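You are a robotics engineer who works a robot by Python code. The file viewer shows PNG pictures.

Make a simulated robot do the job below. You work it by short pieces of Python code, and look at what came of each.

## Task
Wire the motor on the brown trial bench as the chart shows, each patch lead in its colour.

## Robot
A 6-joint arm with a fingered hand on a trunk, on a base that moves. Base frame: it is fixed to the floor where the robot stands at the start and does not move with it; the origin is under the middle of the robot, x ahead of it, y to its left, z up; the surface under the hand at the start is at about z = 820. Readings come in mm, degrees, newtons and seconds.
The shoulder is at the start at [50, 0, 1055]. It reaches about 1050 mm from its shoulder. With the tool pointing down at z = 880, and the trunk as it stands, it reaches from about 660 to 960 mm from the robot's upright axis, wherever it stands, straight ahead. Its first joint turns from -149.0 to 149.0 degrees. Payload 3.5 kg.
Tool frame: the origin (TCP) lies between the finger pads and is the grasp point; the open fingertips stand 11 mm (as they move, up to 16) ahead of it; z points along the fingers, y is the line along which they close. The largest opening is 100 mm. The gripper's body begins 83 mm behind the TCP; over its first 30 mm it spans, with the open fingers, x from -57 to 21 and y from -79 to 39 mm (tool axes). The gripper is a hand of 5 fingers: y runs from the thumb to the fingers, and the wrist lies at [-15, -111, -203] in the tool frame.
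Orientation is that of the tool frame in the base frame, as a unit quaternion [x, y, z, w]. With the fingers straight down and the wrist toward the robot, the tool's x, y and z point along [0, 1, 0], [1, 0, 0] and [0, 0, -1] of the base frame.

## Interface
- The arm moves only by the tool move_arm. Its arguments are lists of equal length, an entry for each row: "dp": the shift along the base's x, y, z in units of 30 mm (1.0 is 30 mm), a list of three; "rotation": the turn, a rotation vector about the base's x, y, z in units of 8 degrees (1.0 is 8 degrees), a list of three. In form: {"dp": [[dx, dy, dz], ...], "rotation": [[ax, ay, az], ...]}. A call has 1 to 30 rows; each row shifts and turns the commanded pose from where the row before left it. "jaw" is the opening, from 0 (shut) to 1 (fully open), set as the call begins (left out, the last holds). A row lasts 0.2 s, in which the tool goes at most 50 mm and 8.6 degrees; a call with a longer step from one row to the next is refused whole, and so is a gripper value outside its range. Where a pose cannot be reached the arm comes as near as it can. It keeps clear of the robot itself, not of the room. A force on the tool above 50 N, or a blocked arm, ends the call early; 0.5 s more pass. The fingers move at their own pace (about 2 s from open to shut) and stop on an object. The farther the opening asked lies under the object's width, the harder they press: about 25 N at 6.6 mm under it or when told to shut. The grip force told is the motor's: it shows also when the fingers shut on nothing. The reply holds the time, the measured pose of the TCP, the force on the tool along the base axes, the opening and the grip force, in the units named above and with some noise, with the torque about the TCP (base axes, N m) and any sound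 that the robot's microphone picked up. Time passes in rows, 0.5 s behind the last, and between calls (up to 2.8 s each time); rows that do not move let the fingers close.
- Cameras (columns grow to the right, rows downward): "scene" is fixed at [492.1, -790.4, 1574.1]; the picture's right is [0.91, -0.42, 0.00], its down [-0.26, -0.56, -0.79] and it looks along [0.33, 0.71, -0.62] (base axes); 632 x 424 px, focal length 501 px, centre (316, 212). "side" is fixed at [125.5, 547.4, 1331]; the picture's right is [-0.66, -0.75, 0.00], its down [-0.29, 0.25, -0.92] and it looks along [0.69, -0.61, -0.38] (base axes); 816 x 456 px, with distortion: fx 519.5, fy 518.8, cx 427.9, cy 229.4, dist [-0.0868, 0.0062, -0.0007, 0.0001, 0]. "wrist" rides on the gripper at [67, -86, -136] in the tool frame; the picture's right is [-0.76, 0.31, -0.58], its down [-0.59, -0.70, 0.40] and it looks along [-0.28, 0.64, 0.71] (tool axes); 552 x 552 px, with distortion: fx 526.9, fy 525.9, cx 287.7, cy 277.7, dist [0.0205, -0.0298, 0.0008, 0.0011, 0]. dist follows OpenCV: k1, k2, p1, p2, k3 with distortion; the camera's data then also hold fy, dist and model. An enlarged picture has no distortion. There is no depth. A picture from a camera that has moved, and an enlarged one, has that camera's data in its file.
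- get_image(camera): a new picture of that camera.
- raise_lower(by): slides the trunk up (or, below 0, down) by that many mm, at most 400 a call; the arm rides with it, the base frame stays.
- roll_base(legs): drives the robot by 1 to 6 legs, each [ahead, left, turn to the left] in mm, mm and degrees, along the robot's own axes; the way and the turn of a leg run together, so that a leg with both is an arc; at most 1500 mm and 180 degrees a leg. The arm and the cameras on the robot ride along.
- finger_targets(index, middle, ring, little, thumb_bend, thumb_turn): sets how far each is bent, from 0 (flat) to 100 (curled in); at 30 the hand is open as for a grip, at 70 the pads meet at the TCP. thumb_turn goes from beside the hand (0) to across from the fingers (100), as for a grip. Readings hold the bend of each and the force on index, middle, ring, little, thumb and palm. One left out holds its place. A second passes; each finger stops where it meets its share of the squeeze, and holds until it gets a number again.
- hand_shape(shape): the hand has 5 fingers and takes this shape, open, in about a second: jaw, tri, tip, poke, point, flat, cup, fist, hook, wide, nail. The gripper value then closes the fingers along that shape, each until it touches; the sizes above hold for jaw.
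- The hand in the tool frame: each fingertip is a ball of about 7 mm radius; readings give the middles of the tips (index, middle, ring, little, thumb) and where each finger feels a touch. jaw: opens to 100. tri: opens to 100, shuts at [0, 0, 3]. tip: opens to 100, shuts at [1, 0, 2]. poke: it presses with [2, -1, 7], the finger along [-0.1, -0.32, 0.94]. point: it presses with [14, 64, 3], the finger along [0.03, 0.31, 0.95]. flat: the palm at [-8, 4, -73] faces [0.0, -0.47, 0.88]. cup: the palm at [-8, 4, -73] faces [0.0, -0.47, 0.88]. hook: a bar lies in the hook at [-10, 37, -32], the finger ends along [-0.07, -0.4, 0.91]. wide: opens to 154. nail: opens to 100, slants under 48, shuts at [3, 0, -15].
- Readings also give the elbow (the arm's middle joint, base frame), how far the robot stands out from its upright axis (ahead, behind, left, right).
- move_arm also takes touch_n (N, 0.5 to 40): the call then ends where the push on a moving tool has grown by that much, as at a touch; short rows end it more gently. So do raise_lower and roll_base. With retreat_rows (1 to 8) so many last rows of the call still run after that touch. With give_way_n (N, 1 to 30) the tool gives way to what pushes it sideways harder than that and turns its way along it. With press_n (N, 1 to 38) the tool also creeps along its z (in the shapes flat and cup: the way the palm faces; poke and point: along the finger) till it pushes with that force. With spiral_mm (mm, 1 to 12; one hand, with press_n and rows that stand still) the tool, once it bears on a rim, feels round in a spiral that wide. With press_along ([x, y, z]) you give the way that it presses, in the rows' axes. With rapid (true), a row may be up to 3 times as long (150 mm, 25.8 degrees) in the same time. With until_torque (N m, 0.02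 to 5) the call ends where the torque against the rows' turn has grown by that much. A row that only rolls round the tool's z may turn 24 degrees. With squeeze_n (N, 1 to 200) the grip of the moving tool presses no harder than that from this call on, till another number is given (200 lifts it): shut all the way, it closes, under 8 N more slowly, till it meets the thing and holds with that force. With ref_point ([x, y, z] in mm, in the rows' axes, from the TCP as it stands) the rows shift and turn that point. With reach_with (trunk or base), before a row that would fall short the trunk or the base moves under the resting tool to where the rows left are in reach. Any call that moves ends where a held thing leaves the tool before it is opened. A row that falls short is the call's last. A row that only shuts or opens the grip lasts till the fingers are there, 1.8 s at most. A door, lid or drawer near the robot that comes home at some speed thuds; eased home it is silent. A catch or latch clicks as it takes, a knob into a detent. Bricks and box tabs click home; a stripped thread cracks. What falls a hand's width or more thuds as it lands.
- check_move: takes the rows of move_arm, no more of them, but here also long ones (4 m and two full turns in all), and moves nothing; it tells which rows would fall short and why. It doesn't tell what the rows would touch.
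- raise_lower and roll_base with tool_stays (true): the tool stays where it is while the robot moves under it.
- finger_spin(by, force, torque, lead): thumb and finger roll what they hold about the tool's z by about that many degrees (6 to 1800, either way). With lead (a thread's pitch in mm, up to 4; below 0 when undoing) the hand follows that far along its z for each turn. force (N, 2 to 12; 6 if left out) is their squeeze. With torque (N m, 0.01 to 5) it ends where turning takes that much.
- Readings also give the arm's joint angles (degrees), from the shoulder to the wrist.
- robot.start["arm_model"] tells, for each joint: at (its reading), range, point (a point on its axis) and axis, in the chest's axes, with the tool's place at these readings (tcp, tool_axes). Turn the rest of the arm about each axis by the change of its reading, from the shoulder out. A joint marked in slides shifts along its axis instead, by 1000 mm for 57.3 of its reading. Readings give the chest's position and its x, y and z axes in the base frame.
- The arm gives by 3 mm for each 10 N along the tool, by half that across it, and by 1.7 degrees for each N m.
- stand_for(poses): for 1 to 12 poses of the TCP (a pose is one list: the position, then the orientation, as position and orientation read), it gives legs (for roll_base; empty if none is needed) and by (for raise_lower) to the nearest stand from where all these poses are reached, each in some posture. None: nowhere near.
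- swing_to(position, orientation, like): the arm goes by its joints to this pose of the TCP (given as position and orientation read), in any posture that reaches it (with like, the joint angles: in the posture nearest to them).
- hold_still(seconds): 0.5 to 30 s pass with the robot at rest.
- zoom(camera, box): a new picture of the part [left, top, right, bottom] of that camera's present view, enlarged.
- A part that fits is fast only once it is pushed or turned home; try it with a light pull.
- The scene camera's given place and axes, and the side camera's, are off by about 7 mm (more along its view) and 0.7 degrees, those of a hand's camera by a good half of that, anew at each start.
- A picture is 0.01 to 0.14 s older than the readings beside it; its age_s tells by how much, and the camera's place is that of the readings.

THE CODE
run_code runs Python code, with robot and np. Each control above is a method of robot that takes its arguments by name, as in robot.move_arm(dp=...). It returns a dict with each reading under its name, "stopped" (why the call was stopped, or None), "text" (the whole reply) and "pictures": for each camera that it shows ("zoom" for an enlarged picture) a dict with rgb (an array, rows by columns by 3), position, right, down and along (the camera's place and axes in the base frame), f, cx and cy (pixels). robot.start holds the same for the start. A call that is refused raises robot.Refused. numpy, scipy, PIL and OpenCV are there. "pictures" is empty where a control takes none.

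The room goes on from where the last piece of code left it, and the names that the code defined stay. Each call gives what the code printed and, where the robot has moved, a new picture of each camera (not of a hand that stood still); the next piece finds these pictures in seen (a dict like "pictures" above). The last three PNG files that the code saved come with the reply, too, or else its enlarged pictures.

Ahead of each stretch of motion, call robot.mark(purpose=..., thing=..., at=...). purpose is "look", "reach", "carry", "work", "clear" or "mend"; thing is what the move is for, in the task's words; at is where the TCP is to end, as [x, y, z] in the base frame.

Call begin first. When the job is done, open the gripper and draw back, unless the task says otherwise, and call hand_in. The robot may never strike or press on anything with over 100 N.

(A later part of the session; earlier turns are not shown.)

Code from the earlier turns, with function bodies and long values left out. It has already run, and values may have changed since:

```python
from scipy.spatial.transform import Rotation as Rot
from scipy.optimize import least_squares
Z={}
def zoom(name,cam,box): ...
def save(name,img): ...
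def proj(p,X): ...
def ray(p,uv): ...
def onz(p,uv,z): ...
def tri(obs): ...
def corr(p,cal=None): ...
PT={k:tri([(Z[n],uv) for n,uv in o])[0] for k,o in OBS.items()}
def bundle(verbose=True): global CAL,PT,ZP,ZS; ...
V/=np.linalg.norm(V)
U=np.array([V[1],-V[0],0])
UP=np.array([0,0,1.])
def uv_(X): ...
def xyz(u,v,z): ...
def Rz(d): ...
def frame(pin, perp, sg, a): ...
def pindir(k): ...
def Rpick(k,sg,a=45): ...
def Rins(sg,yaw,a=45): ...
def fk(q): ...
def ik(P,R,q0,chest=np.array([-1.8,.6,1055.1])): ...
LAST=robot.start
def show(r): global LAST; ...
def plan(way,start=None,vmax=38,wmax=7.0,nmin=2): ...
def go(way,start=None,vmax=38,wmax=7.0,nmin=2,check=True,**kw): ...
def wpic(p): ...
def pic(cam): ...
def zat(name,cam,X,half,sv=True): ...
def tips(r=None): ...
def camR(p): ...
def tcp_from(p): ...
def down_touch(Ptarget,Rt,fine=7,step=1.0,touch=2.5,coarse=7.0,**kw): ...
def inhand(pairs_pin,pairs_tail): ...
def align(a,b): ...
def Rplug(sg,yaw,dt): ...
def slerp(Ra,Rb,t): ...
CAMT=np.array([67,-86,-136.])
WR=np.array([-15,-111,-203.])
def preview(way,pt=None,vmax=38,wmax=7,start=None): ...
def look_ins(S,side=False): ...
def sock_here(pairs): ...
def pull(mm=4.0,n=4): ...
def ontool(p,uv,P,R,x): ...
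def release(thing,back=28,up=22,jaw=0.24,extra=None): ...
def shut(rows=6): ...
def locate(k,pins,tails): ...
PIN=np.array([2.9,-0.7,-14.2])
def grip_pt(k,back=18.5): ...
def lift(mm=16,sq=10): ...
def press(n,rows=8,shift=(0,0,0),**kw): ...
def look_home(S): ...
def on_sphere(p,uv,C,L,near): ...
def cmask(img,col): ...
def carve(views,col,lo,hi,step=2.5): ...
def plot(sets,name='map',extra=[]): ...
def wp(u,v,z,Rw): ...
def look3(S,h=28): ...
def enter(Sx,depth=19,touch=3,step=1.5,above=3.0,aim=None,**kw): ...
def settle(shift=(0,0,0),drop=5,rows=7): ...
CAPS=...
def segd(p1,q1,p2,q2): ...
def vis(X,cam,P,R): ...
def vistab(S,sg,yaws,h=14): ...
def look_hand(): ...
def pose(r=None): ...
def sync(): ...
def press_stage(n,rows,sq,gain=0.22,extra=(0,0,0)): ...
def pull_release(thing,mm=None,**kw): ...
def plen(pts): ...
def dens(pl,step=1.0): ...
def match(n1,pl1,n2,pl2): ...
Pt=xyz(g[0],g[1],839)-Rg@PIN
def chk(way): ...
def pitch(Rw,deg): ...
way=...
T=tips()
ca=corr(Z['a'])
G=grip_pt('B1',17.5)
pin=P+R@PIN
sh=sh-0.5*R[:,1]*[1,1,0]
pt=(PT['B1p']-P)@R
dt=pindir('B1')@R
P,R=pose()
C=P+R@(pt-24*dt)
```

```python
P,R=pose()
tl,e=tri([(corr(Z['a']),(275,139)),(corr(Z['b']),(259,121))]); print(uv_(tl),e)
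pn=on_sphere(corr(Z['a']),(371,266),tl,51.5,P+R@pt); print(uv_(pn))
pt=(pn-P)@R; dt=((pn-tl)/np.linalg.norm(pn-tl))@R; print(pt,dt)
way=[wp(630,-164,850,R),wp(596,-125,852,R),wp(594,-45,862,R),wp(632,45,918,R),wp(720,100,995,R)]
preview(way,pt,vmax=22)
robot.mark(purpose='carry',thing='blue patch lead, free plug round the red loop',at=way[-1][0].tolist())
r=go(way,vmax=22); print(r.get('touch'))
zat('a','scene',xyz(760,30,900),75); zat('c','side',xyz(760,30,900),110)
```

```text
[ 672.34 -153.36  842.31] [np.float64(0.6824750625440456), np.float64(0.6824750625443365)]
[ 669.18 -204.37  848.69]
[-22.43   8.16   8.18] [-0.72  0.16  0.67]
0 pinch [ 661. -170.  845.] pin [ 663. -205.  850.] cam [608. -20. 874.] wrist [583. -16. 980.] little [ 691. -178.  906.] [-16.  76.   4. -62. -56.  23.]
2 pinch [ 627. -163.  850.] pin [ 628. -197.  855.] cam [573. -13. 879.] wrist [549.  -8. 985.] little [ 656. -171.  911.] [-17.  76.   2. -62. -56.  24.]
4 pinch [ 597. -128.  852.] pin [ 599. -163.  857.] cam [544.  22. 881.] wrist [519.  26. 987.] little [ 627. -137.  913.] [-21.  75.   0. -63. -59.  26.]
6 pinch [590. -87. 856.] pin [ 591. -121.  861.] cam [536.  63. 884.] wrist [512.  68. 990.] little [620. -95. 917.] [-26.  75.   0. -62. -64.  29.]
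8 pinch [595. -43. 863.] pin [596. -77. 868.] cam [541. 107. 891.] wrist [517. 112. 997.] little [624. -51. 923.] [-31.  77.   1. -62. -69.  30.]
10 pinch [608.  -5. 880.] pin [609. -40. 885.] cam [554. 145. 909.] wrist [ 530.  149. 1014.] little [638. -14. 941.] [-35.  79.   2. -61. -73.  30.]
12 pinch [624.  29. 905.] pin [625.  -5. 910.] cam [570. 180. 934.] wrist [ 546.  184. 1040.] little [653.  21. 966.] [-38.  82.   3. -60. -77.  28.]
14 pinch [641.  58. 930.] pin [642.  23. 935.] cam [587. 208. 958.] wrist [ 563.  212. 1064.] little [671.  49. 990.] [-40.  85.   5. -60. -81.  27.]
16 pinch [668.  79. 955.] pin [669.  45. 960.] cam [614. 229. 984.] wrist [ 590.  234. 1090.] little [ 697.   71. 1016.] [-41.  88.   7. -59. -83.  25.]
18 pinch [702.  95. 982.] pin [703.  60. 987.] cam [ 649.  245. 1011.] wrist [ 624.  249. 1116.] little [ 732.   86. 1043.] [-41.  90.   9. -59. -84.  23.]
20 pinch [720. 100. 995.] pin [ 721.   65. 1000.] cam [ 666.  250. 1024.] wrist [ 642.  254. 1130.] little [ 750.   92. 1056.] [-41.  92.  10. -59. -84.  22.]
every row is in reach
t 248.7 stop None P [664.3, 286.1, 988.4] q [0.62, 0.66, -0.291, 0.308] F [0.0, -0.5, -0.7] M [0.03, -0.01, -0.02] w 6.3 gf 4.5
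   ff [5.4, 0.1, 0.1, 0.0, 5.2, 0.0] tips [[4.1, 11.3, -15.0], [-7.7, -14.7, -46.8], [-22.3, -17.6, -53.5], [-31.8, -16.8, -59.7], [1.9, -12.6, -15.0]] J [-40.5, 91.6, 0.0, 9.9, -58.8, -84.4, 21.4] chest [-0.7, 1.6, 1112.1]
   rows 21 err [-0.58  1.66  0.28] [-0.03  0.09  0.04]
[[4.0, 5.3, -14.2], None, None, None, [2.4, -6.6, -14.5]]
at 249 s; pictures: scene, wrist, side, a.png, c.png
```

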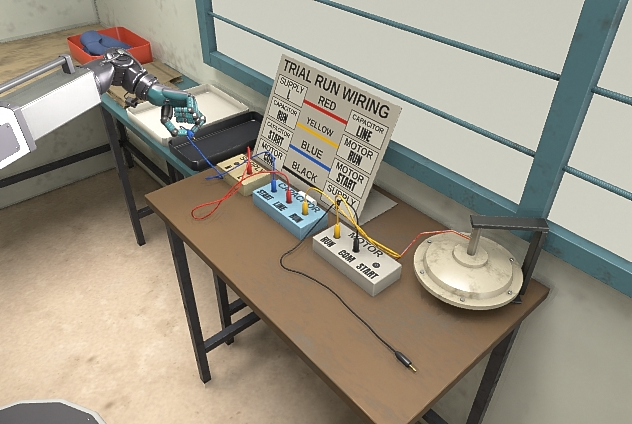

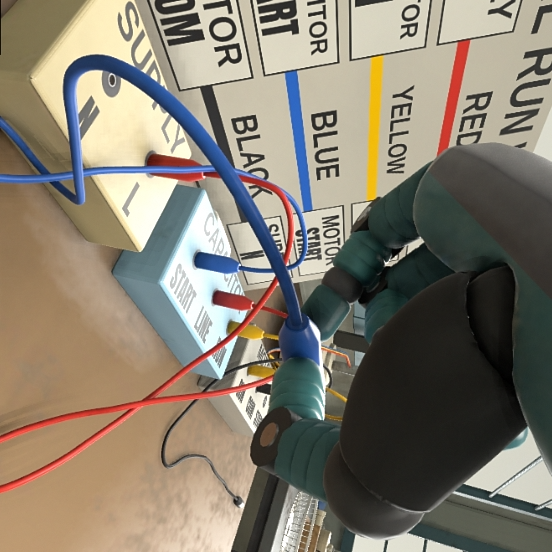

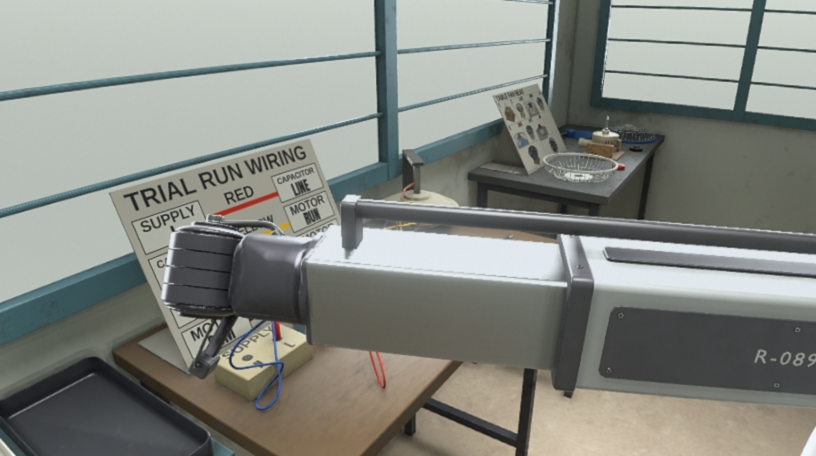

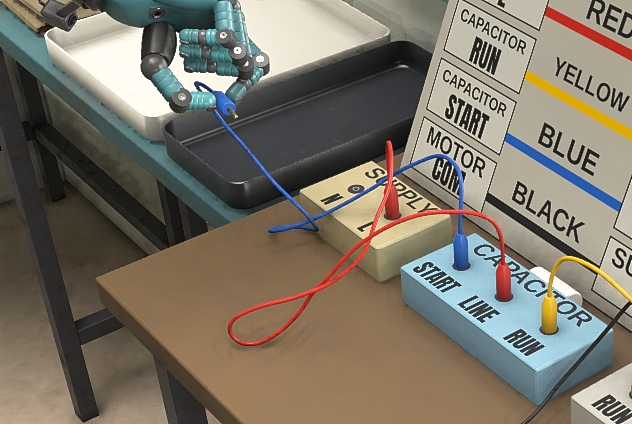

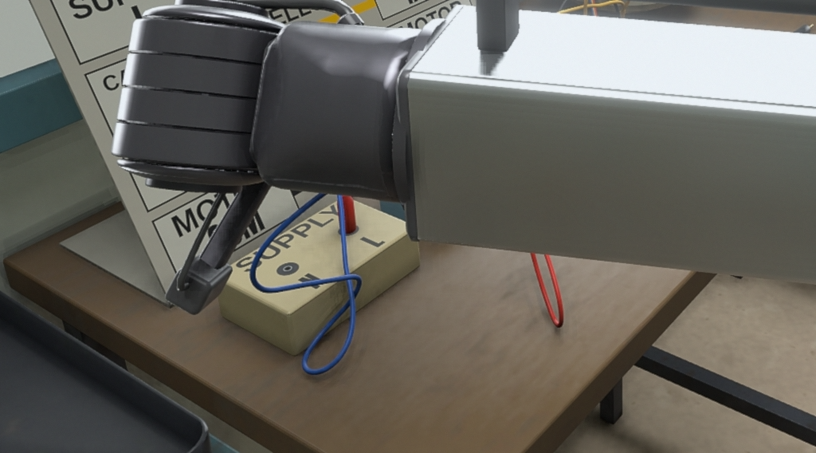

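```python
P,R=pose(); S=PT['mSTART']
qsave=LAST['joint angles']
for yaw in [0,10,20,35,45]:
    Ri=Rplug(-1,yaw,dt); Pe=S+[0,0,14]-Ri@pt
    print(yaw,{c:(round(vis(S+[0,0,14],c,Pe,Ri)),round(vis(Pe+Ri@(pt-52*dt),c,Pe,Ri))) for c in('scene','side')},ik(Pe,Ri,np.array([15,80,0,14,-60,-40,90.]),np.array(LAST['chest position'])).round(), 'cam',uv_(Pe+Ri@CAMT).round(),'wrist',uv_(Pe+Ri@WR).round())
way=[wp(825,110,1055,R),wp(895,35,1105,R),wp(900,-110,1135,R),wp(890,-230,1130,R)]
preview(way,pt,vmax=26)
```

```text
0 {'scene': (-7, 1), 'side': (22, -11)} [ 10.  84.  -0.  14. -20. -36.  95.] cam [ 795. -354. 1051.] wrist [ 690. -327. 1041.]
10 {'scene': (-8, -2), 'side': (19, -5)} [ 12.  84.  -0.  14.  -3. -34.  73.] cam [ 784. -363. 1051.] wrist [ 676. -355. 1041.]
20 {'scene': (-18, -5), 'side': (17, 2)} [ 15.  84.  -0.  14.  14. -35.  51.] cam [ 775. -374. 1051.] wrist [ 667. -384. 1041.]
35 {'scene': (-14, -7), 'side': (18, 9)} [ 18.  85.   0.  15.  33. -42.  25.] cam [ 764. -392. 1051.] wrist [ 663. -430. 1041.]
45 {'scene': (-11, -8), 'side': (20, 9)} [ 20.  85.   0.  16.  41. -49.  12.] cam [ 760. -406. 1051.] wrist [ 667. -461. 1041.]
0 pinch [727. 105. 999.] pin [ 728.   70. 1004.] cam [ 673.  255. 1028.] wrist [ 649.  259. 1134.] little [ 757.   96. 1060.] [-41.  92.  10. -59. -85.  21.]
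2 pinch [ 766.  115. 1021.] pin [ 768.   81. 1026.] cam [ 713.  265. 1050.] wrist [ 688.  269. 1156.] little [ 796.  107. 1081.] [-40.  94.  13. -59. -85.  19.]
4 pinch [ 809.  114. 1045.] pin [ 810.   79. 1050.] cam [ 755.  264. 1074.] wrist [ 731.  268. 1180.] little [ 838.  105. 1106.] [-39.  95.  15. -58. -85.  17.]
6 pinch [ 848.   98. 1069.] pin [ 849.   63. 1074.] cam [ 794.  248. 1098.] wrist [ 770.  252. 1204.] little [ 877.   89. 1130.] [-36.  97.  17. -58. -84.  15.]
8 pinch [ 881.   61. 1093.] pin [ 882.   27. 1098.] cam [ 828.  211. 1122.] wrist [ 803.  216. 1228.] little [ 911.   53. 1154.] [-33.  98.  18. -57. -82.  12.]
10 pinch [ 899.   22. 1110.] pin [ 900.  -12. 1115.] cam [ 845.  172. 1139.] wrist [ 821.  177. 1245.] little [ 928.   14. 1171.] [-30.  99.  19. -56. -80.   9.]
12 pinch [ 903.  -25. 1124.] pin [ 904.  -60. 1129.] cam [ 849.  125. 1153.] wrist [ 825.  129. 1259.] little [ 933.  -34. 1185.] [-27. 101.  18. -55. -78.   6.]
14 pinch [ 901.  -79. 1133.] pin [ 903. -113. 1138.] cam [ 848.   71. 1162.] wrist [ 823.   75. 1268.] little [ 931.  -87. 1194.] [-23. 101.  18. -54. -75.   3.]
16 pinch [ 899. -130. 1135.] pin [ 900. -165. 1140.] cam [ 846.   20. 1164.] wrist [ 821.   24. 1270.] little [ 929. -138. 1196.] [-19. 102.  18. -52. -72.   1.]
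18 pinch [ 896. -180. 1134.] pin [ 897. -215. 1139.] cam [ 842.  -30. 1163.] wrist [ 818.  -26. 1269.] little [ 925. -189. 1195.] [-15. 102.  17. -51. -69.  -2.]
20 pinch [ 891. -223. 1131.] pin [ 892. -257. 1136.] cam [ 837.  -73. 1160.] wrist [ 813.  -68. 1266.] little [ 921. -231. 1192.] [-12. 101.  17. -49. -67.  -4.]
21 pinch [ 890. -230. 1130.] pin [ 891. -265. 1135.] cam [ 836.  -80. 1159.] wrist [ 812.  -76. 1265.] little [ 920. -238. 1191.] [-12. 101.  17. -49. -66.  -4.]
every row is in reach
at 249 s; pictures: scene, wrist, side
```

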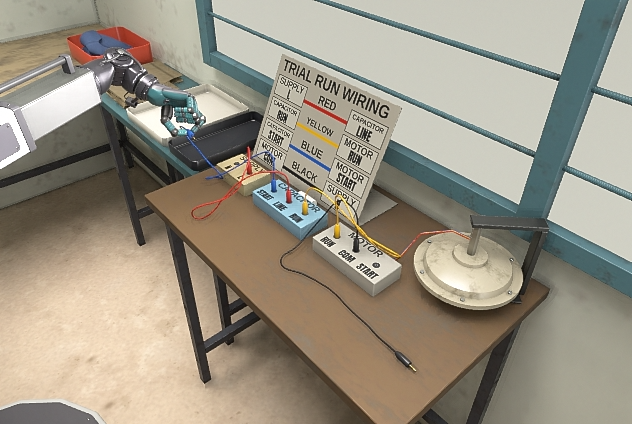

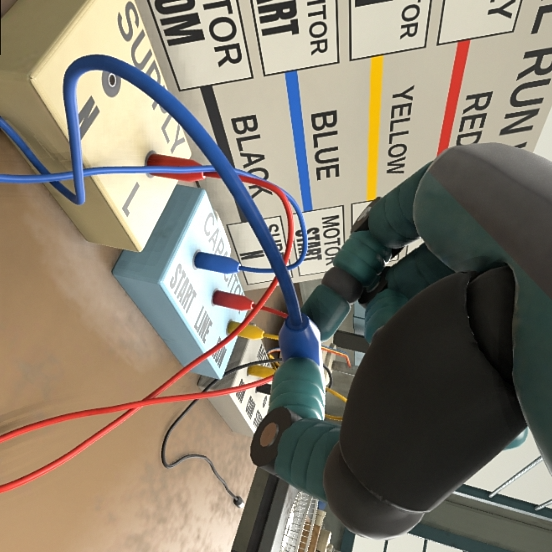

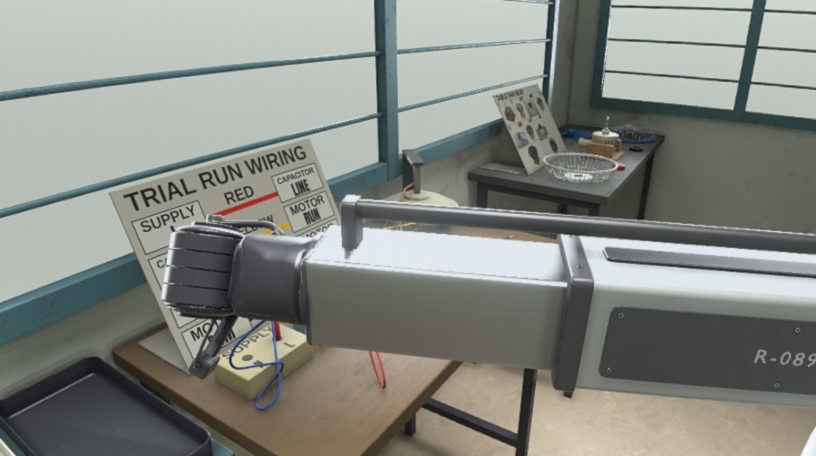

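```python
way=[wp(822,110,1055,R),wp(888,35,1103,R),wp(897,-110,1132,R),wp(890,-230,1130,R)]
robot.mark(purpose='carry',thing='blue patch lead, free plug behind the red plug toward MOTOR START',at=way[-1][0].tolist())
r=go(way,vmax=26); print(r.get('touch'))
zat('a','scene',xyz(840,-60,960),75); zat('c','side',xyz(840,-60,960),110)
```

```text
t 253.5 stop None P [924.8, 16.3, 1122.1] q [0.621, 0.66, -0.29, 0.309] F [0.5, -0.2, 0.0] M [-0.01, 0.01, -0.03] w 6.3 gf 5.4
   ff [5.0, 0.0, 0.0, 0.0, 5.0, 0.0] tips [[4.1, 11.3, -15.0], [-8.6, -15.7, -45.3], [-22.3, -17.6, -53.5], [-31.8, -16.8, -59.7], [3.0, -12.2, -15.0]] J [-11.5, 101.1, 0.0, 17.4, -48.9, -66.3, -3.9] chest [0.8, 1.4, 1111.9]
   rows 22 err [ 4.51  1.25 -1.03] [ 0.04 -0.18 -0.01]
[[3.7, 6.1, -13.8], None, None, None, [3.8, -5.4, -14.0]]
at 254 s; pictures: scene, wrist, side, a.png, c.png
```

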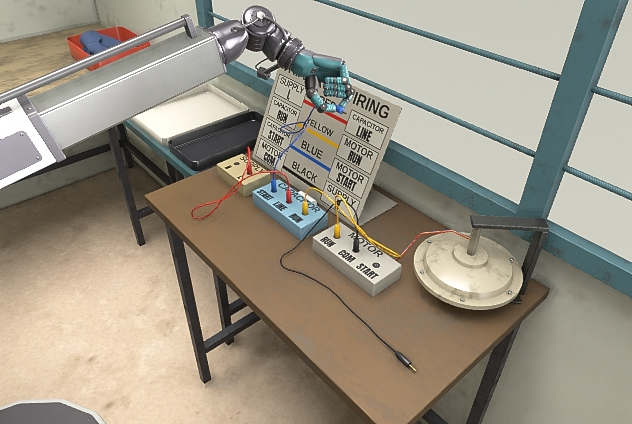

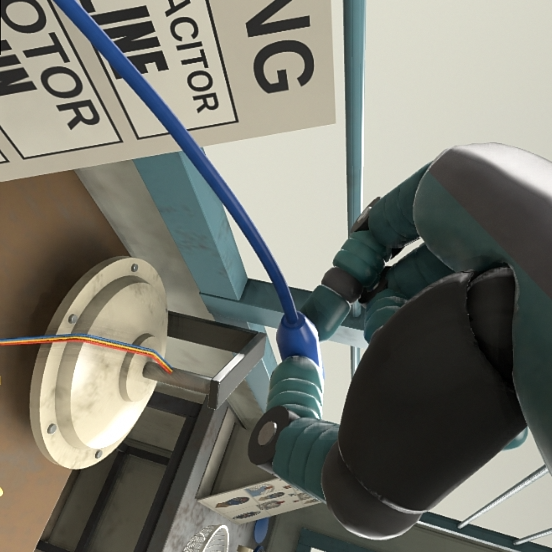

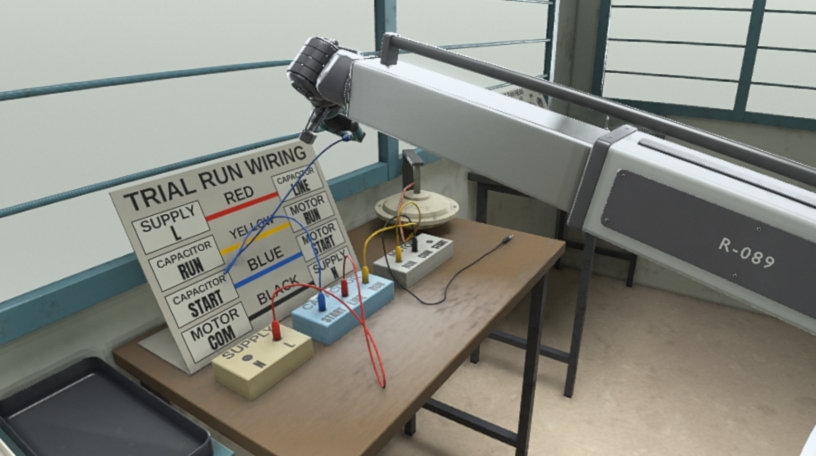

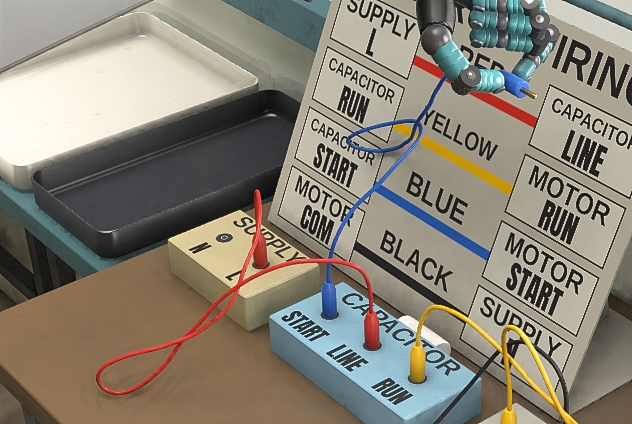

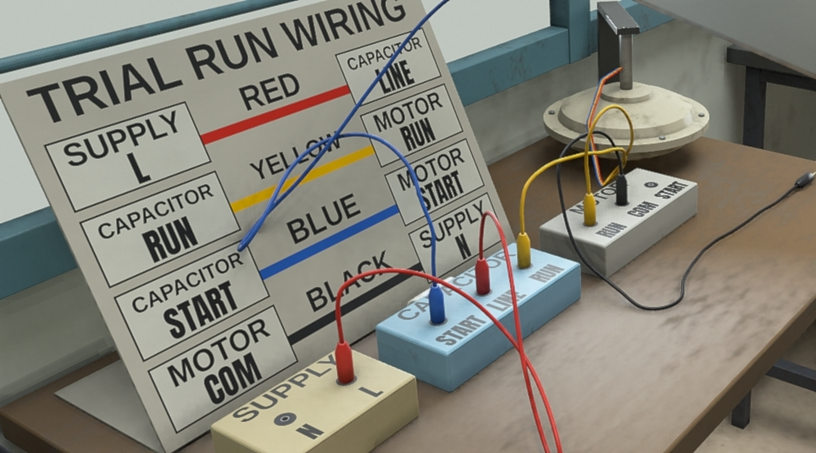

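```python
sync()
look_hand()
def clear_to(Pw,Rw,A,B,r0): return min(segd(A,B,Pw+Rw@np.array(a),Pw+Rw@np.array(b))-r-r0 for a,b,r in CAPS)
def lowest(Pw,Rw): 
    return min(((Pw+Rw@np.array(x))[2]-r,tuple(uv_(Pw+Rw@np.array(x)).round())) for a,b,r in CAPS for x in (a,b))
for yaw in [10,20,25,35]:
    Ri=Rplug(-1,yaw,dt); Ph=S-[0,0,21]-Ri@pt
    print(yaw,'mCOM plug',round(clear_to(Ph,Ri,PT['mCOM'],PT['mCOM']+[0,0,30],6.5)),'motor',round(clear_to(Ph,Ri,xyz(952,-545,860),xyz(952,-545,880),100)),lowest(Ph,Ri))
```

```text
settled by [-1.07 -1.47  0.66]
a pin,face,tail [[379.6, 236.1], [331.8, 218.1], [244.8, 185.1]]
b pin,face,tail [[307.4, 362.0], [284.5, 299.5], [229.8, 150.0]]
c pin,face,tail [[490.9, 192.9], [430.4, 218.8], [311.6, 269.5]]
10 mCOM plug 10 motor 33 (np.float64(849.7596079701558), (np.float64(791.0), np.float64(-445.0), np.float64(858.0)))
20 mCOM plug 15 motor 26 (np.float64(849.7596079701558), (np.float64(796.0), np.float64(-453.0), np.float64(858.0)))
25 mCOM plug 18 motor 22 (np.float64(849.7596079701558), (np.float64(799.0), np.float64(-457.0), np.float64(858.0)))
35 mCOM plug 24 motor 17 (np.float64(849.7596079701558), (np.float64(805.0), np.float64(-464.0), np.float64(858.0)))
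at 254 s; pictures: a.png, b.png, c.png
```

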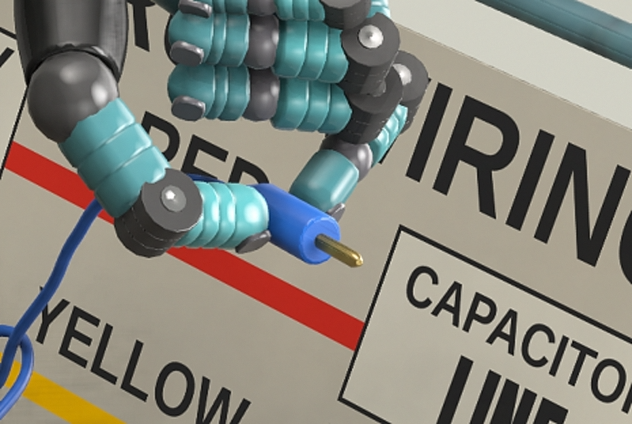

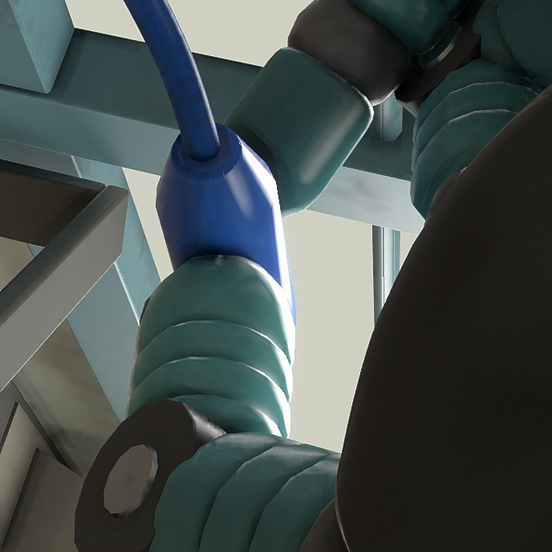

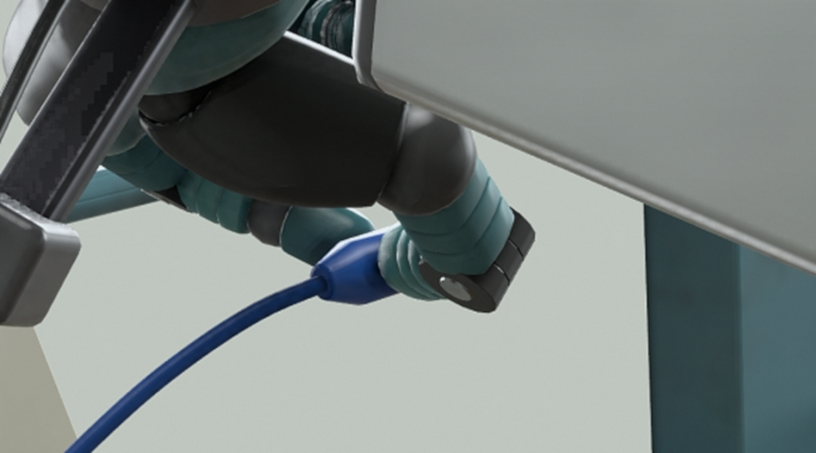

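```python
P,R=pose()
tl,e=tri([(corr(Z['c']),(321,283)),(corr(Z['b']),(203,151))]); print(uv_(tl),e,(tl-P)@R)
pn=on_sphere(corr(Z['a']),(362,262),tl,51.5,P+R@pt); print(uv_(pn))
pt=(pn-P)@R; dt=((pn-tl)/np.linalg.norm(pn-tl))@R; print(pt,dt,'a',np.degrees(np.arctan2(dt[2],-dt[0])))
for n in 'abc': print(n,'pin,face,mid,tail',proj(corr(Z[n]),[P+R@pt,P+R@(pt-18*dt),P+R@(pt-36*dt),P+R@(pt-51.5*dt)]).round(1).tolist())
print('axis passes the pinch at',(pt-dt*((pt-PIN)@dt))-PIN,'pin to pinch',(pt-PIN)@dt)
def boxclear(Pw,Rw,v0,v1):
    lo=np.array([797,v0,800]);hi=np.array([879,v1,860.9]); best=(1e9,None)
    for a,b,r in CAPS:
        for f in np.linspace(0,1,6):
            x=uv_(Pw+Rw@(np.array(a)*(1-f)+np.array(b)*f)); d=np.maximum(np.maximum(lo-x,x-hi),0); ins=-min(np.min(x-lo),np.min(hi-x)) if not d.any() else np.linalg.norm(d)
            if ins-r<best[0]: best=(round(ins-r,1),x.round().tolist())
    return best
for yaw in [10,20,25,30,35,40,45]:
    Ri=Rplug(-1,yaw,dt); Ph=S-[0,0,21]-Ri@pt
    print(yaw,'mCOM plug',round(clear_to(Ph,Ri,PT['mCOM'],PT['mCOM']+[0,0,30],6.5)),'motor',round(clear_to(Ph,Ri,xyz(952,-545,860),xyz(952,-545,880),100)),boxclear(Ph,Ri,-454,-268))
```

```text
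[ 898.47 -217.57 1124.84] [np.float64(0.020478686572274835), np.float64(0.02047868657248921)] [ 15.81   1.4  -22.21]
[ 892.97 -266.46 1140.05]
[-27.19   6.82   5.6 ] [-0.84  0.11  0.54] a 32.894062490299135
a pin,face,mid,tail [[378.2, 219.0], [334.2, 212.6], [291.4, 206.4], [255.6, 201.2]]
b pin,face,mid,tail [[345.3, 385.8], [301.9, 314.2], [252.2, 232.0], [203.0, 150.9]]
c pin,face,mid,tail [[498.0, 166.8], [437.4, 206.7], [375.5, 247.4], [321.1, 283.3]]
axis passes the pinch at [0.48 3.67 0.03] pin to pinch 36.61157723400815
10 mCOM plug 11 motor 37 (np.float64(-10.1), [810.0, -450.0, 860.0])
20 mCOM plug 16 motor 29 (np.float64(-8.8), [797.0, -452.0, 852.0])
25 mCOM plug 19 motor 25 (np.float64(-6.7), [800.0, -456.0, 852.0])
30 mCOM plug 22 motor 22 (np.float64(-7.6), [798.0, -454.0, 857.0])
35 mCOM plug 26 motor 19 (np.float64(-6.5), [796.0, -453.0, 861.0])
40 mCOM plug 29 motor 17 (np.float64(-5.3), [799.0, -456.0, 861.0])
45 mCOM plug 32 motor 14 (np.float64(-3.8), [824.0, -457.0, 863.0])
at 254 s; pictures: none, as the robot has not moved
```

```python
pn=on_sphere(Z['a'],(362,262),tl,51.5,P+R@pt); print(uv_(pn))
pt=(pn-P)@R; dt=((pn-tl)/np.linalg.norm(pn-tl))@R; print(pt,dt,'a',np.degrees(np.arctan2(dt[2],-dt[0])))
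for n in 'abc': print(n,'pin,face,mid,tail',proj(corr(Z[n]),[P+R@pt,P+R@(pt-18*dt),P+R@(pt-36*dt),P+R@(pt-51.5*dt)]).round(1).tolist())
print('axis passes the pinch at',(pt-dt*((pt-PIN)@dt))-PIN,'pin to pinch',(pt-PIN)@dt)
for yaw in [10,20,25,30,35,40,45]:
    Ri=Rplug(-1,yaw,dt); Ph=S-[0,0,21]-Ri@pt
    print(yaw,'mCOM plug',round(clear_to(Ph,Ri,PT['mCOM'],PT['mCOM']+[0,0,30],6.5)),'motor',round(clear_to(Ph,Ri,xyz(952,-545,860),xyz(952,-545,880),100)),boxclear(Ph,Ri,-454,-268))
```

```text
[ 887.09 -267.43 1130.87]
[-21.58   1.31  13.2 ] [-0.73 -0.    0.69] a 43.444295480818695
a pin,face,mid,tail [[361.8, 262.2], [323.7, 240.3], [286.7, 219.1], [255.6, 201.2]]
b pin,face,mid,tail [[263.5, 414.0], [245.1, 333.9], [223.9, 241.9], [203.0, 150.9]]
c pin,face,mid,tail [[526.0, 214.7], [455.9, 238.1], [384.2, 262.1], [321.1, 283.3]]
axis passes the pinch at [2.1  2.07 2.23] pin to pinch 36.61125543141653
10 mCOM plug 13 motor 37 (np.float64(-0.7), [806.0, -454.0, 869.0])
20 mCOM plug 18 motor 29 (np.float64(-2.1), [793.0, -458.0, 864.0])
25 mCOM plug 21 motor 26 (np.float64(0.0), [796.0, -462.0, 864.0])
30 mCOM plug 25 motor 22 (np.float64(1.5), [796.0, -460.0, 868.0])
35 mCOM plug 28 motor 19 (np.float64(4.1), [799.0, -463.0, 868.0])
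40 mCOM plug 31 motor 17 (np.float64(5.2), [819.0, -461.0, 872.0])
45 mCOM plug 34 motor 15 (np.float64(6.1), [823.0, -462.0, 872.0])
at 254 s; pictures: none, as the robot has not moved
```

```python
Ri=Rplug(-1,35,dt); Pe=S+[0,0,14]-Ri@pt; e=uv_(Pe+Ri@PIN); print(e)
way=[wp(870,-325,1090,slerp(R,Ri,.35)),wp(838,-402,1015,slerp(R,Ri,.8)),wp(e[0]-7,e[1]-1,950,Ri),(Pe,Ri)]
preview(way,pt,vmax=22,wmax=6)
```

```text
[ 835.84 -421.41  911.55]
0 pinch [ 892. -236. 1128.] pin [ 886. -272. 1129.] cam [ 840.  -86. 1159.] wrist [ 813.  -83. 1265.] little [ 921. -246. 1189.] [-11. 101.  17. -48. -66.  -3.]
2 pinch [ 886. -262. 1119.] pin [ 878. -298. 1115.] cam [ 838. -115. 1165.] wrist [ 803. -124. 1268.] little [ 909. -281. 1181.] [ -8. 102.  17. -42. -64.   1.]
4 pinch [ 879. -291. 1108.] pin [ 870. -325. 1097.] cam [ 834. -149. 1171.] wrist [ 787. -171. 1267.] little [ 895. -320. 1168.] [ -4. 102.  17. -34. -62.   5.]
6 pinch [ 872. -317. 1095.] pin [ 863. -348. 1078.] cam [ 827. -183. 1174.] wrist [ 770. -216. 1260.] little [ 880. -356. 1151.] [ -1. 101.  16. -27. -59.   9.]
8 pinch [ 865. -339. 1081.] pin [ 856. -367. 1058.] cam [ 819. -216. 1174.] wrist [ 752. -257. 1249.] little [ 865. -386. 1130.] [  3. 100.  16. -19. -57.  12.]
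10 pinch [ 857. -360. 1066.] pin [ 849. -383. 1039.] cam [ 808. -248. 1172.] wrist [ 731. -296. 1233.] little [ 849. -413. 1108.] [  6.  99.  15. -11. -54.  15.]
12 pinch [ 849. -378. 1049.] pin [ 842. -397. 1018.] cam [ 794. -280. 1166.] wrist [ 709. -331. 1211.] little [ 834. -436. 1081.] [  9.  98.  15.  -2. -51.  18.]
14 pinch [ 842. -394. 1029.] pin [ 837. -407.  995.] cam [ 780. -311. 1154.] wrist [ 688. -362. 1183.] little [ 821. -455. 1050.] [ 12.  96.  14.   7. -47.  20.]
16 pinch [ 836. -408. 1004.] pin [ 834. -415.  968.] cam [ 765. -341. 1134.] wrist [ 668. -390. 1144.] little [ 809. -470. 1013.] [ 15.  93.  14.  17. -43.  21.]
18 pinch [ 830. -420.  969.] pin [ 833. -421.  932.] cam [ 747. -372. 1099.] wrist [ 647. -414. 1089.] little [ 799. -481.  963.] [ 18.  88.  14.  30. -38.  20.]
20 pinch [ 831. -422.  931.] pin [ 835. -422.  894.] cam [ 746. -378. 1061.] wrist [ 645. -418. 1048.] little [ 799. -482.  922.] [ 18.  85.  14.  34. -35.  18.]
22 pinch [ 836. -421.  912.] pin [ 840. -421.  875.] cam [ 750. -377. 1042.] wrist [ 650. -417. 1028.] little [ 804. -481.  903.] [ 18.  83.  14.  35. -34.  17.]
every row is in reach
at 254 s; pictures: scene, wrist, side
```

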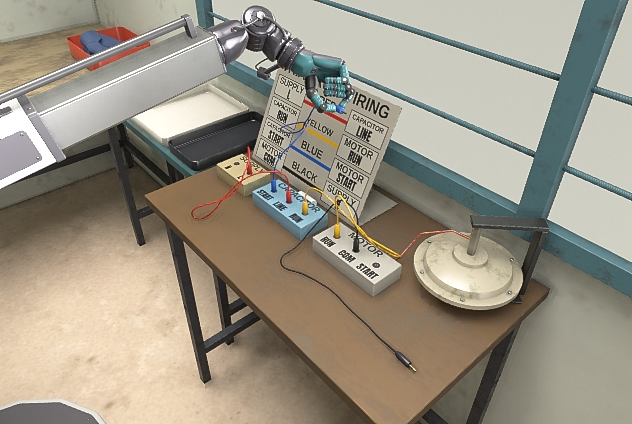

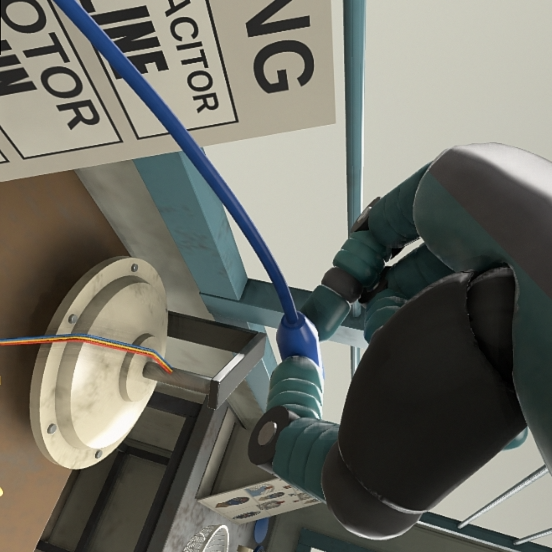

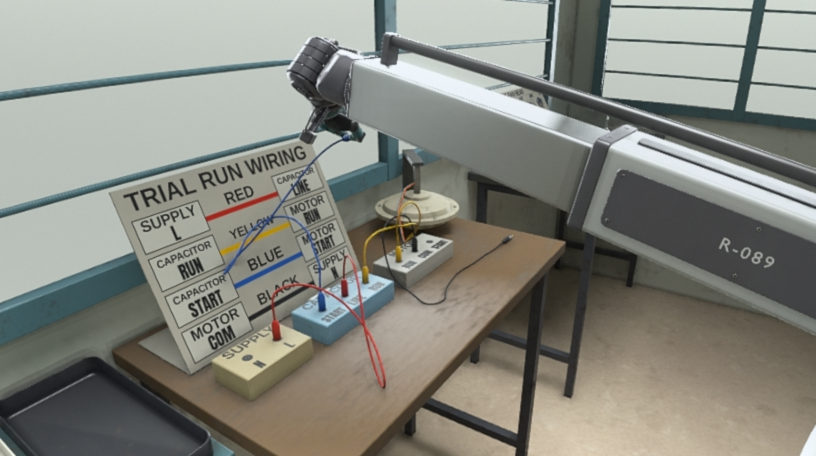

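```python
robot.mark(purpose='carry',thing='blue patch lead, free plug to MOTOR START',at=Pe.tolist())
r=go(way,vmax=22,wmax=6); print(r.get('touch'))
sync(); look3(S)
```

```text
t 258.5 stop None P [926.0, -165.3, 900.3] q [0.827, 0.396, 0.36, -0.172] F [1.2, 0.2, 0.4] M [0.01, -0.03, -0.03] w 6.3 gf 4.2
   ff [4.0, 0.0, 0.0, 0.0, 4.2, 0.0] tips [[4.1, 11.3, -15.0], [-8.6, -15.7, -45.3], [-22.3, -17.6, -53.5], [-31.8, -16.8, -59.7], [2.7, -12.3, -15.0]] J [17.6, 83.3, 0.0, 14.3, 35.8, -33.8, 16.8] chest [-1.3, 0.7, 1111.8]
   rows 23 err [-0.05 -0.15  0.62] [ 0.41 -0.24 -0.06]
[[5.0, 6.1, -13.4], None, None, None, [3.0, -5.7, -14.0]]
   settled by [ 0.03 -0.3  -0.5 ]
a sock,pin,tail [[308.2, 282.3], [312.8, 247.8], [328.1, 114.3]]
b sock,pin,tail [[301.2, 377.5], [290.6, 328.2], [237.3, 98.0]]
c sock,pin,tail [[407.6, 307.0], [408.2, 266.1], [410.2, 112.7]]
at 258 s; pictures: scene, wrist, side, a.png, b.png, c.png
```

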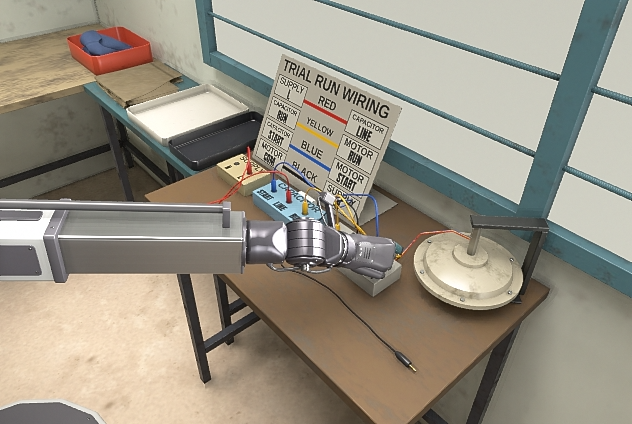

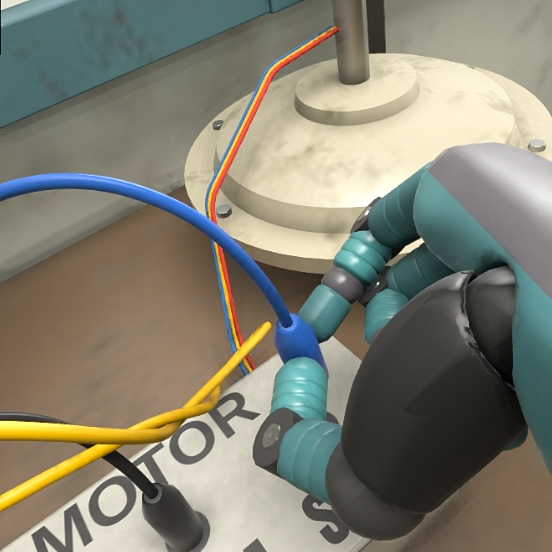

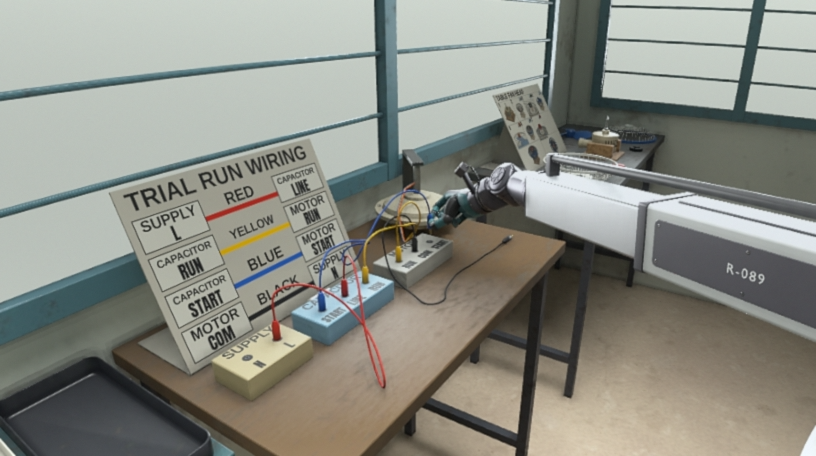

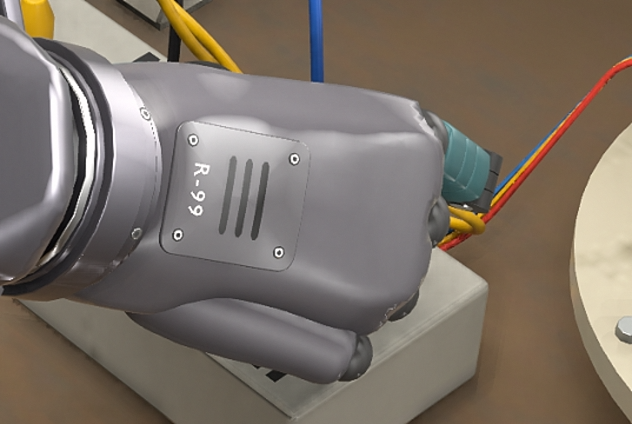

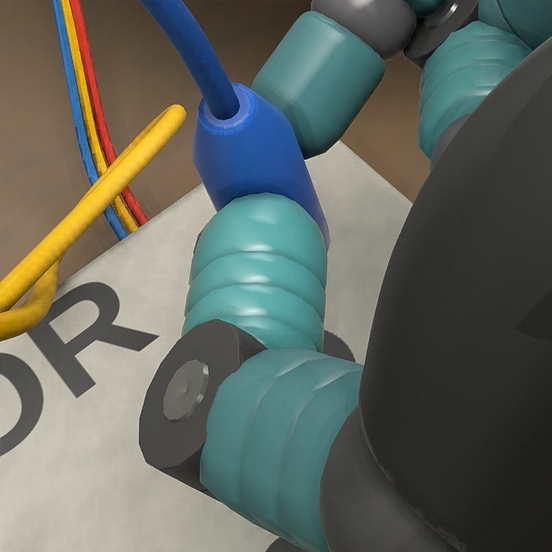

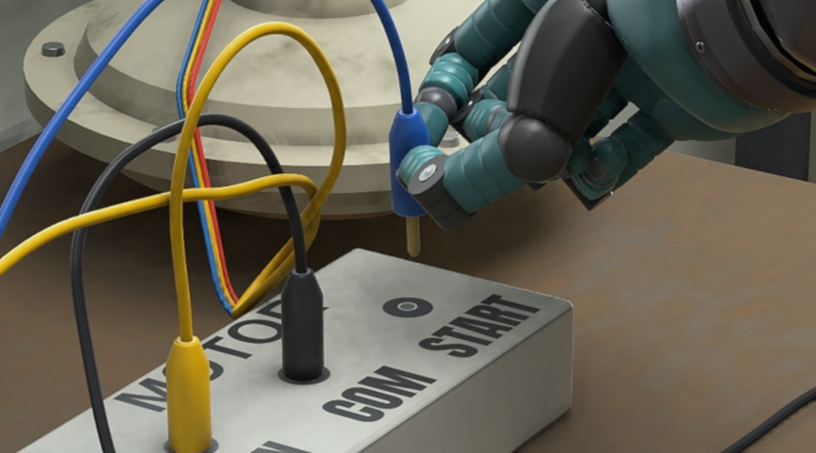

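```python
P,R=pose()
zat('c','side',S+[0,0,32],19); zat('b','wrist',P+R@(pt-30*dt),60)
for n in 'bc': print(n,'sock,pin,tail',proj(corr(Z[n]),[S,P+R@pt,P+R@(pt-51.5*dt)]).round(1).tolist())
```

```text
b sock,pin,tail [[346.8, 588.8], [327.4, 498.4], [230.8, 81.5]]
c sock,pin,tail [[406.8, 382.6], [407.8, 313.6], [411.1, 57.4]]
at 258 s; pictures: c.png, b.png
```

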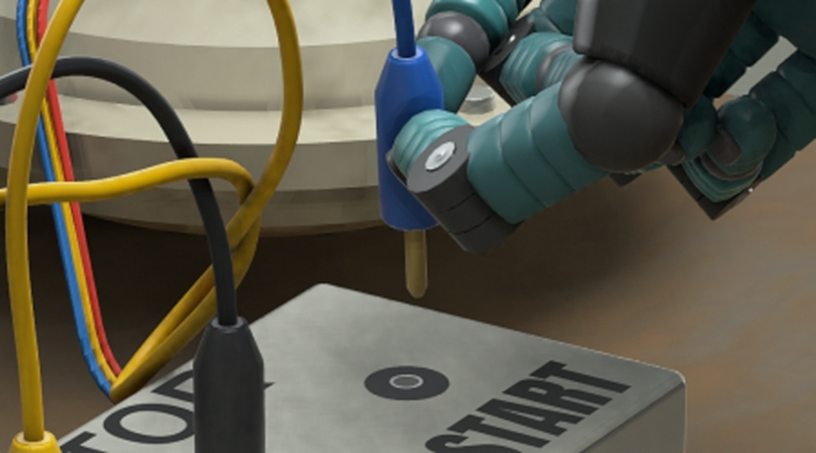

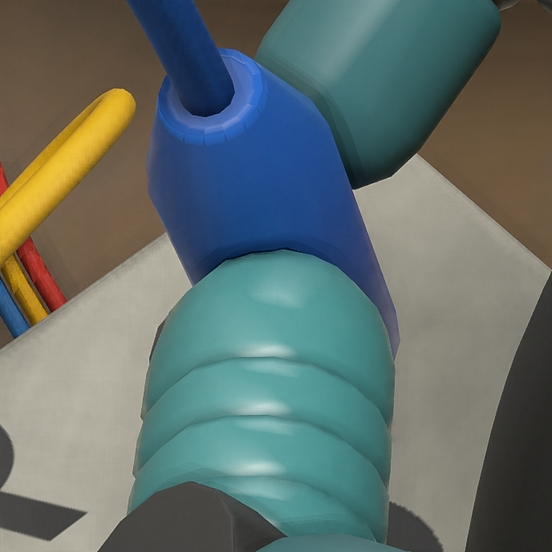

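```python
def fitplug(pts,edges,T0,d0,L=51.3):
    # pts: (name, s from tail, pixel, weight) ; edges: (name,pixel)
    e1=np.cross(d0,U+0.3*V); e1/=np.linalg.norm(e1); e2=np.cross(d0,e1)
    def un(x):
        d=d0+x[3]*e1+x[4]*e2; return T0+x[:3],d/np.linalg.norm(d)
    def f(x):
        T,d=un(x); res=[]
        for n,s,px,w in pts:
            c=corr(Z[n]); rr=ray(c,px); o=T+d*(L if s is None else s)-c['position']; res+=list(w*(o-rr*(o@rr)))
        for n,px in edges:
            c=corr(Z[n]); rr=ray(c,px); nn=np.cross(rr,d); nn/=np.linalg.norm(nn); res.append(abs((T-c['position'])@nn)-6.5)
        return np.array(res)
    s=least_squares(f,np.zeros(5)); T,d=un(s.x); print('res',f(s.x).round(2)); return T,d
T,d=fitplug([('b',0,(209,91),1),('c',0,(406,54),1),('c',None,(417,297),1)],[('b',(332,132)),('b',(355,188)),('b',(398,325)),('b',(150,195)),('b',(190,284)),('c',(375,97)),('c',(381,213))],P+R@(pt-51.5*dt),R@dt)
X=T+51.3*d; print('tail',uv_(T),'pin',uv_(X),'dir',uv_(d),'tool',(X-P)@R,d@R)
print('sock by side',uv_(onz(corr(Z['c']),(406,382),S[2])),uv_(S))
for px in [(392,503),(420,515),(442,545)]:
    q=onz(corr(Z['b']),px,S[2]+0.3); print(uv_(q-S),np.linalg.norm((q-S)[:2]))
for px in [(364,383),(449,383)]:
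    q=onz(corr(Z['c']),px,S[2]+0.3); print(uv_(q-S),np.linalg.norm((q-S)[:2]))
```

```text
res [ 0.1  -0.07  0.1  -0.23 -0.24 -0.02 -0.11 -0.09 -0.05 -0.01  0.19 -0.22 -0.15 -0.02 -0.1  -0.27]
tail [ 838.75 -420.08  927.81] pin [ 839.8  -425.62  876.82] dir [ 0.02 -0.11 -0.99] tool [-21.68   4.73  10.45] [-0.76  0.1   0.64]
sock by side [ 839.73 -421.44  860.94] [ 839.54 -421.36  860.94]
[ 3.49 -7.94  0.3 ] 8.674845332061855
[ 0.98 -8.96  0.3 ] 9.01712459597739
[-2.43 -8.49  0.3 ] 8.829137988098728
[6.28 5.15 0.3 ] 8.124272733538804
[-7.27 -3.46  0.3 ] 8.052635102299915
at 258 s; pictures: none, as the robot has not moved
```

```python
pt=(X-P)@R; dt=d@R
Sx=S-0.6*V+0.1*U
aim=-UP+0.28*(d+UP); aim/=np.linalg.norm(aim)
Rt=align(R@dt,aim)@R; Ph=Sx-[0,0,21]-Rt@pt
print('mCOM plug',round(clear_to(Ph,Rt,PT['mCOM'],PT['mCOM']+[0,0,30],6.5)),'motor',round(clear_to(Ph,Rt,xyz(952,-545,860),xyz(952,-545,880),100)),boxclear(Ph,Rt,-454,-268))
```

```text
mCOM plug 28 motor 18 (np.float64(-0.2), [816.0, -458.0, 868.0])
at 258 s; pictures: none, as the robot has not moved
```

```python
def enter2(Sx,Rt,depth=19,touch=3,step=1.5,above=3.0,**kw):
    P,R=pose(); Pa=Sx+[0,0,above]-Rt@pt
    d=Pa-P; rv=np.degrees(Rot.from_matrix(Rt@R.T).as_rotvec())
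    n=int(max(3,np.ceil(np.linalg.norm(d)/4),np.ceil(np.linalg.norm(rv)/2.0)+1))
    dp=[];dr=[];Pp,Rp=P,R; tip0=P+R@pt; tip1=Sx+[0,0,above]
    for i in range(1,n+1):
        f=min(1,i/(n-1)); Rn=slerp(R,Rt,f); tip=tip0+(tip1-tip0)*np.array([f,f,i/n]); Pn=tip-Rn@pt
        dp.append(Pn-Pp); dr.append(np.degrees(Rot.from_matrix(Rn@Rp.T).as_rotvec())); Pp,Rp=Pn,Rn
    m=int(np.ceil((above+depth)/step)); dp+=[np.array([0,0,-(above+depth)/m])]*m; dr+=[np.zeros(3)]*m
    r=show(robot.move_arm(dp=(np.array(dp)/30).tolist(),rotation=(np.array(dr)/8).tolist(),touch_n=touch,**kw))
    P,R=pose(); print('   pin vs socket',uv_(P+R@pt-Sx),'touch',r.get('touch'),[l for l in r['text'].split('\n') if 'heard' in l]); return r
aim=-UP+0.4*(d+UP); aim/=np.linalg.norm(aim)
Rt=Rot.from_rotvec(UP*np.radians(6)).as_matrix()@align(R@dt,aim)@R; Ph=Sx-[0,0,21]-Rt@pt
print('motor',round(clear_to(Ph,Rt,xyz(952,-545,860),xyz(952,-545,880),100)),boxclear(Ph,Rt,-454,-268))
robot.mark(purpose='work',thing='blue patch lead plug into MOTOR START',at=(Sx-[0,0,18]-Rt@pt).tolist())
r=enter2(Sx,Rt,above=4)
zat('c','side',S+[0,0,22],19); zat('b','wrist',pose()[0]+pose()[1]@(pt-30*dt),60)
```

```text
motor 16 (np.float64(1.3), [820.0, -460.0, 868.0])
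t 262.0 stop stopped in row 15: the force on the tool changed by as much as was asked; the commanded pose now lies on the row's line, as far along as the tool got P [924.2, -163.5, 877.5] q [0.807, 0.426, 0.346, -0.22] F [0.0, 0.1, 0.0] M [0.05, 0.0, 0.03] w 5.9 gf 7.4
   ff [6.6, 0.1, 0.0, 0.1, 6.0, 0.0] tips [[4.3, 9.5, -16.0], [-8.7, -15.5, -47.7], [-23.6, -19.2, -55.0], [-32.9, -16.8, -62.4], [2.8, -12.7, -14.5]] J [19.2, 81.9, 0.0, 15.4, 43.7, -40.1, 8.5] chest [-1.3, 0.6, 1111.8]
   pin vs socket [-0.71 -0.03 -6.81] touch [[5.7, 6.0, -14.0], None, None, None, [5.1, -6.1, -12.3]] []
at 262 s; pictures: scene, wrist, side, c.png, b.png
```

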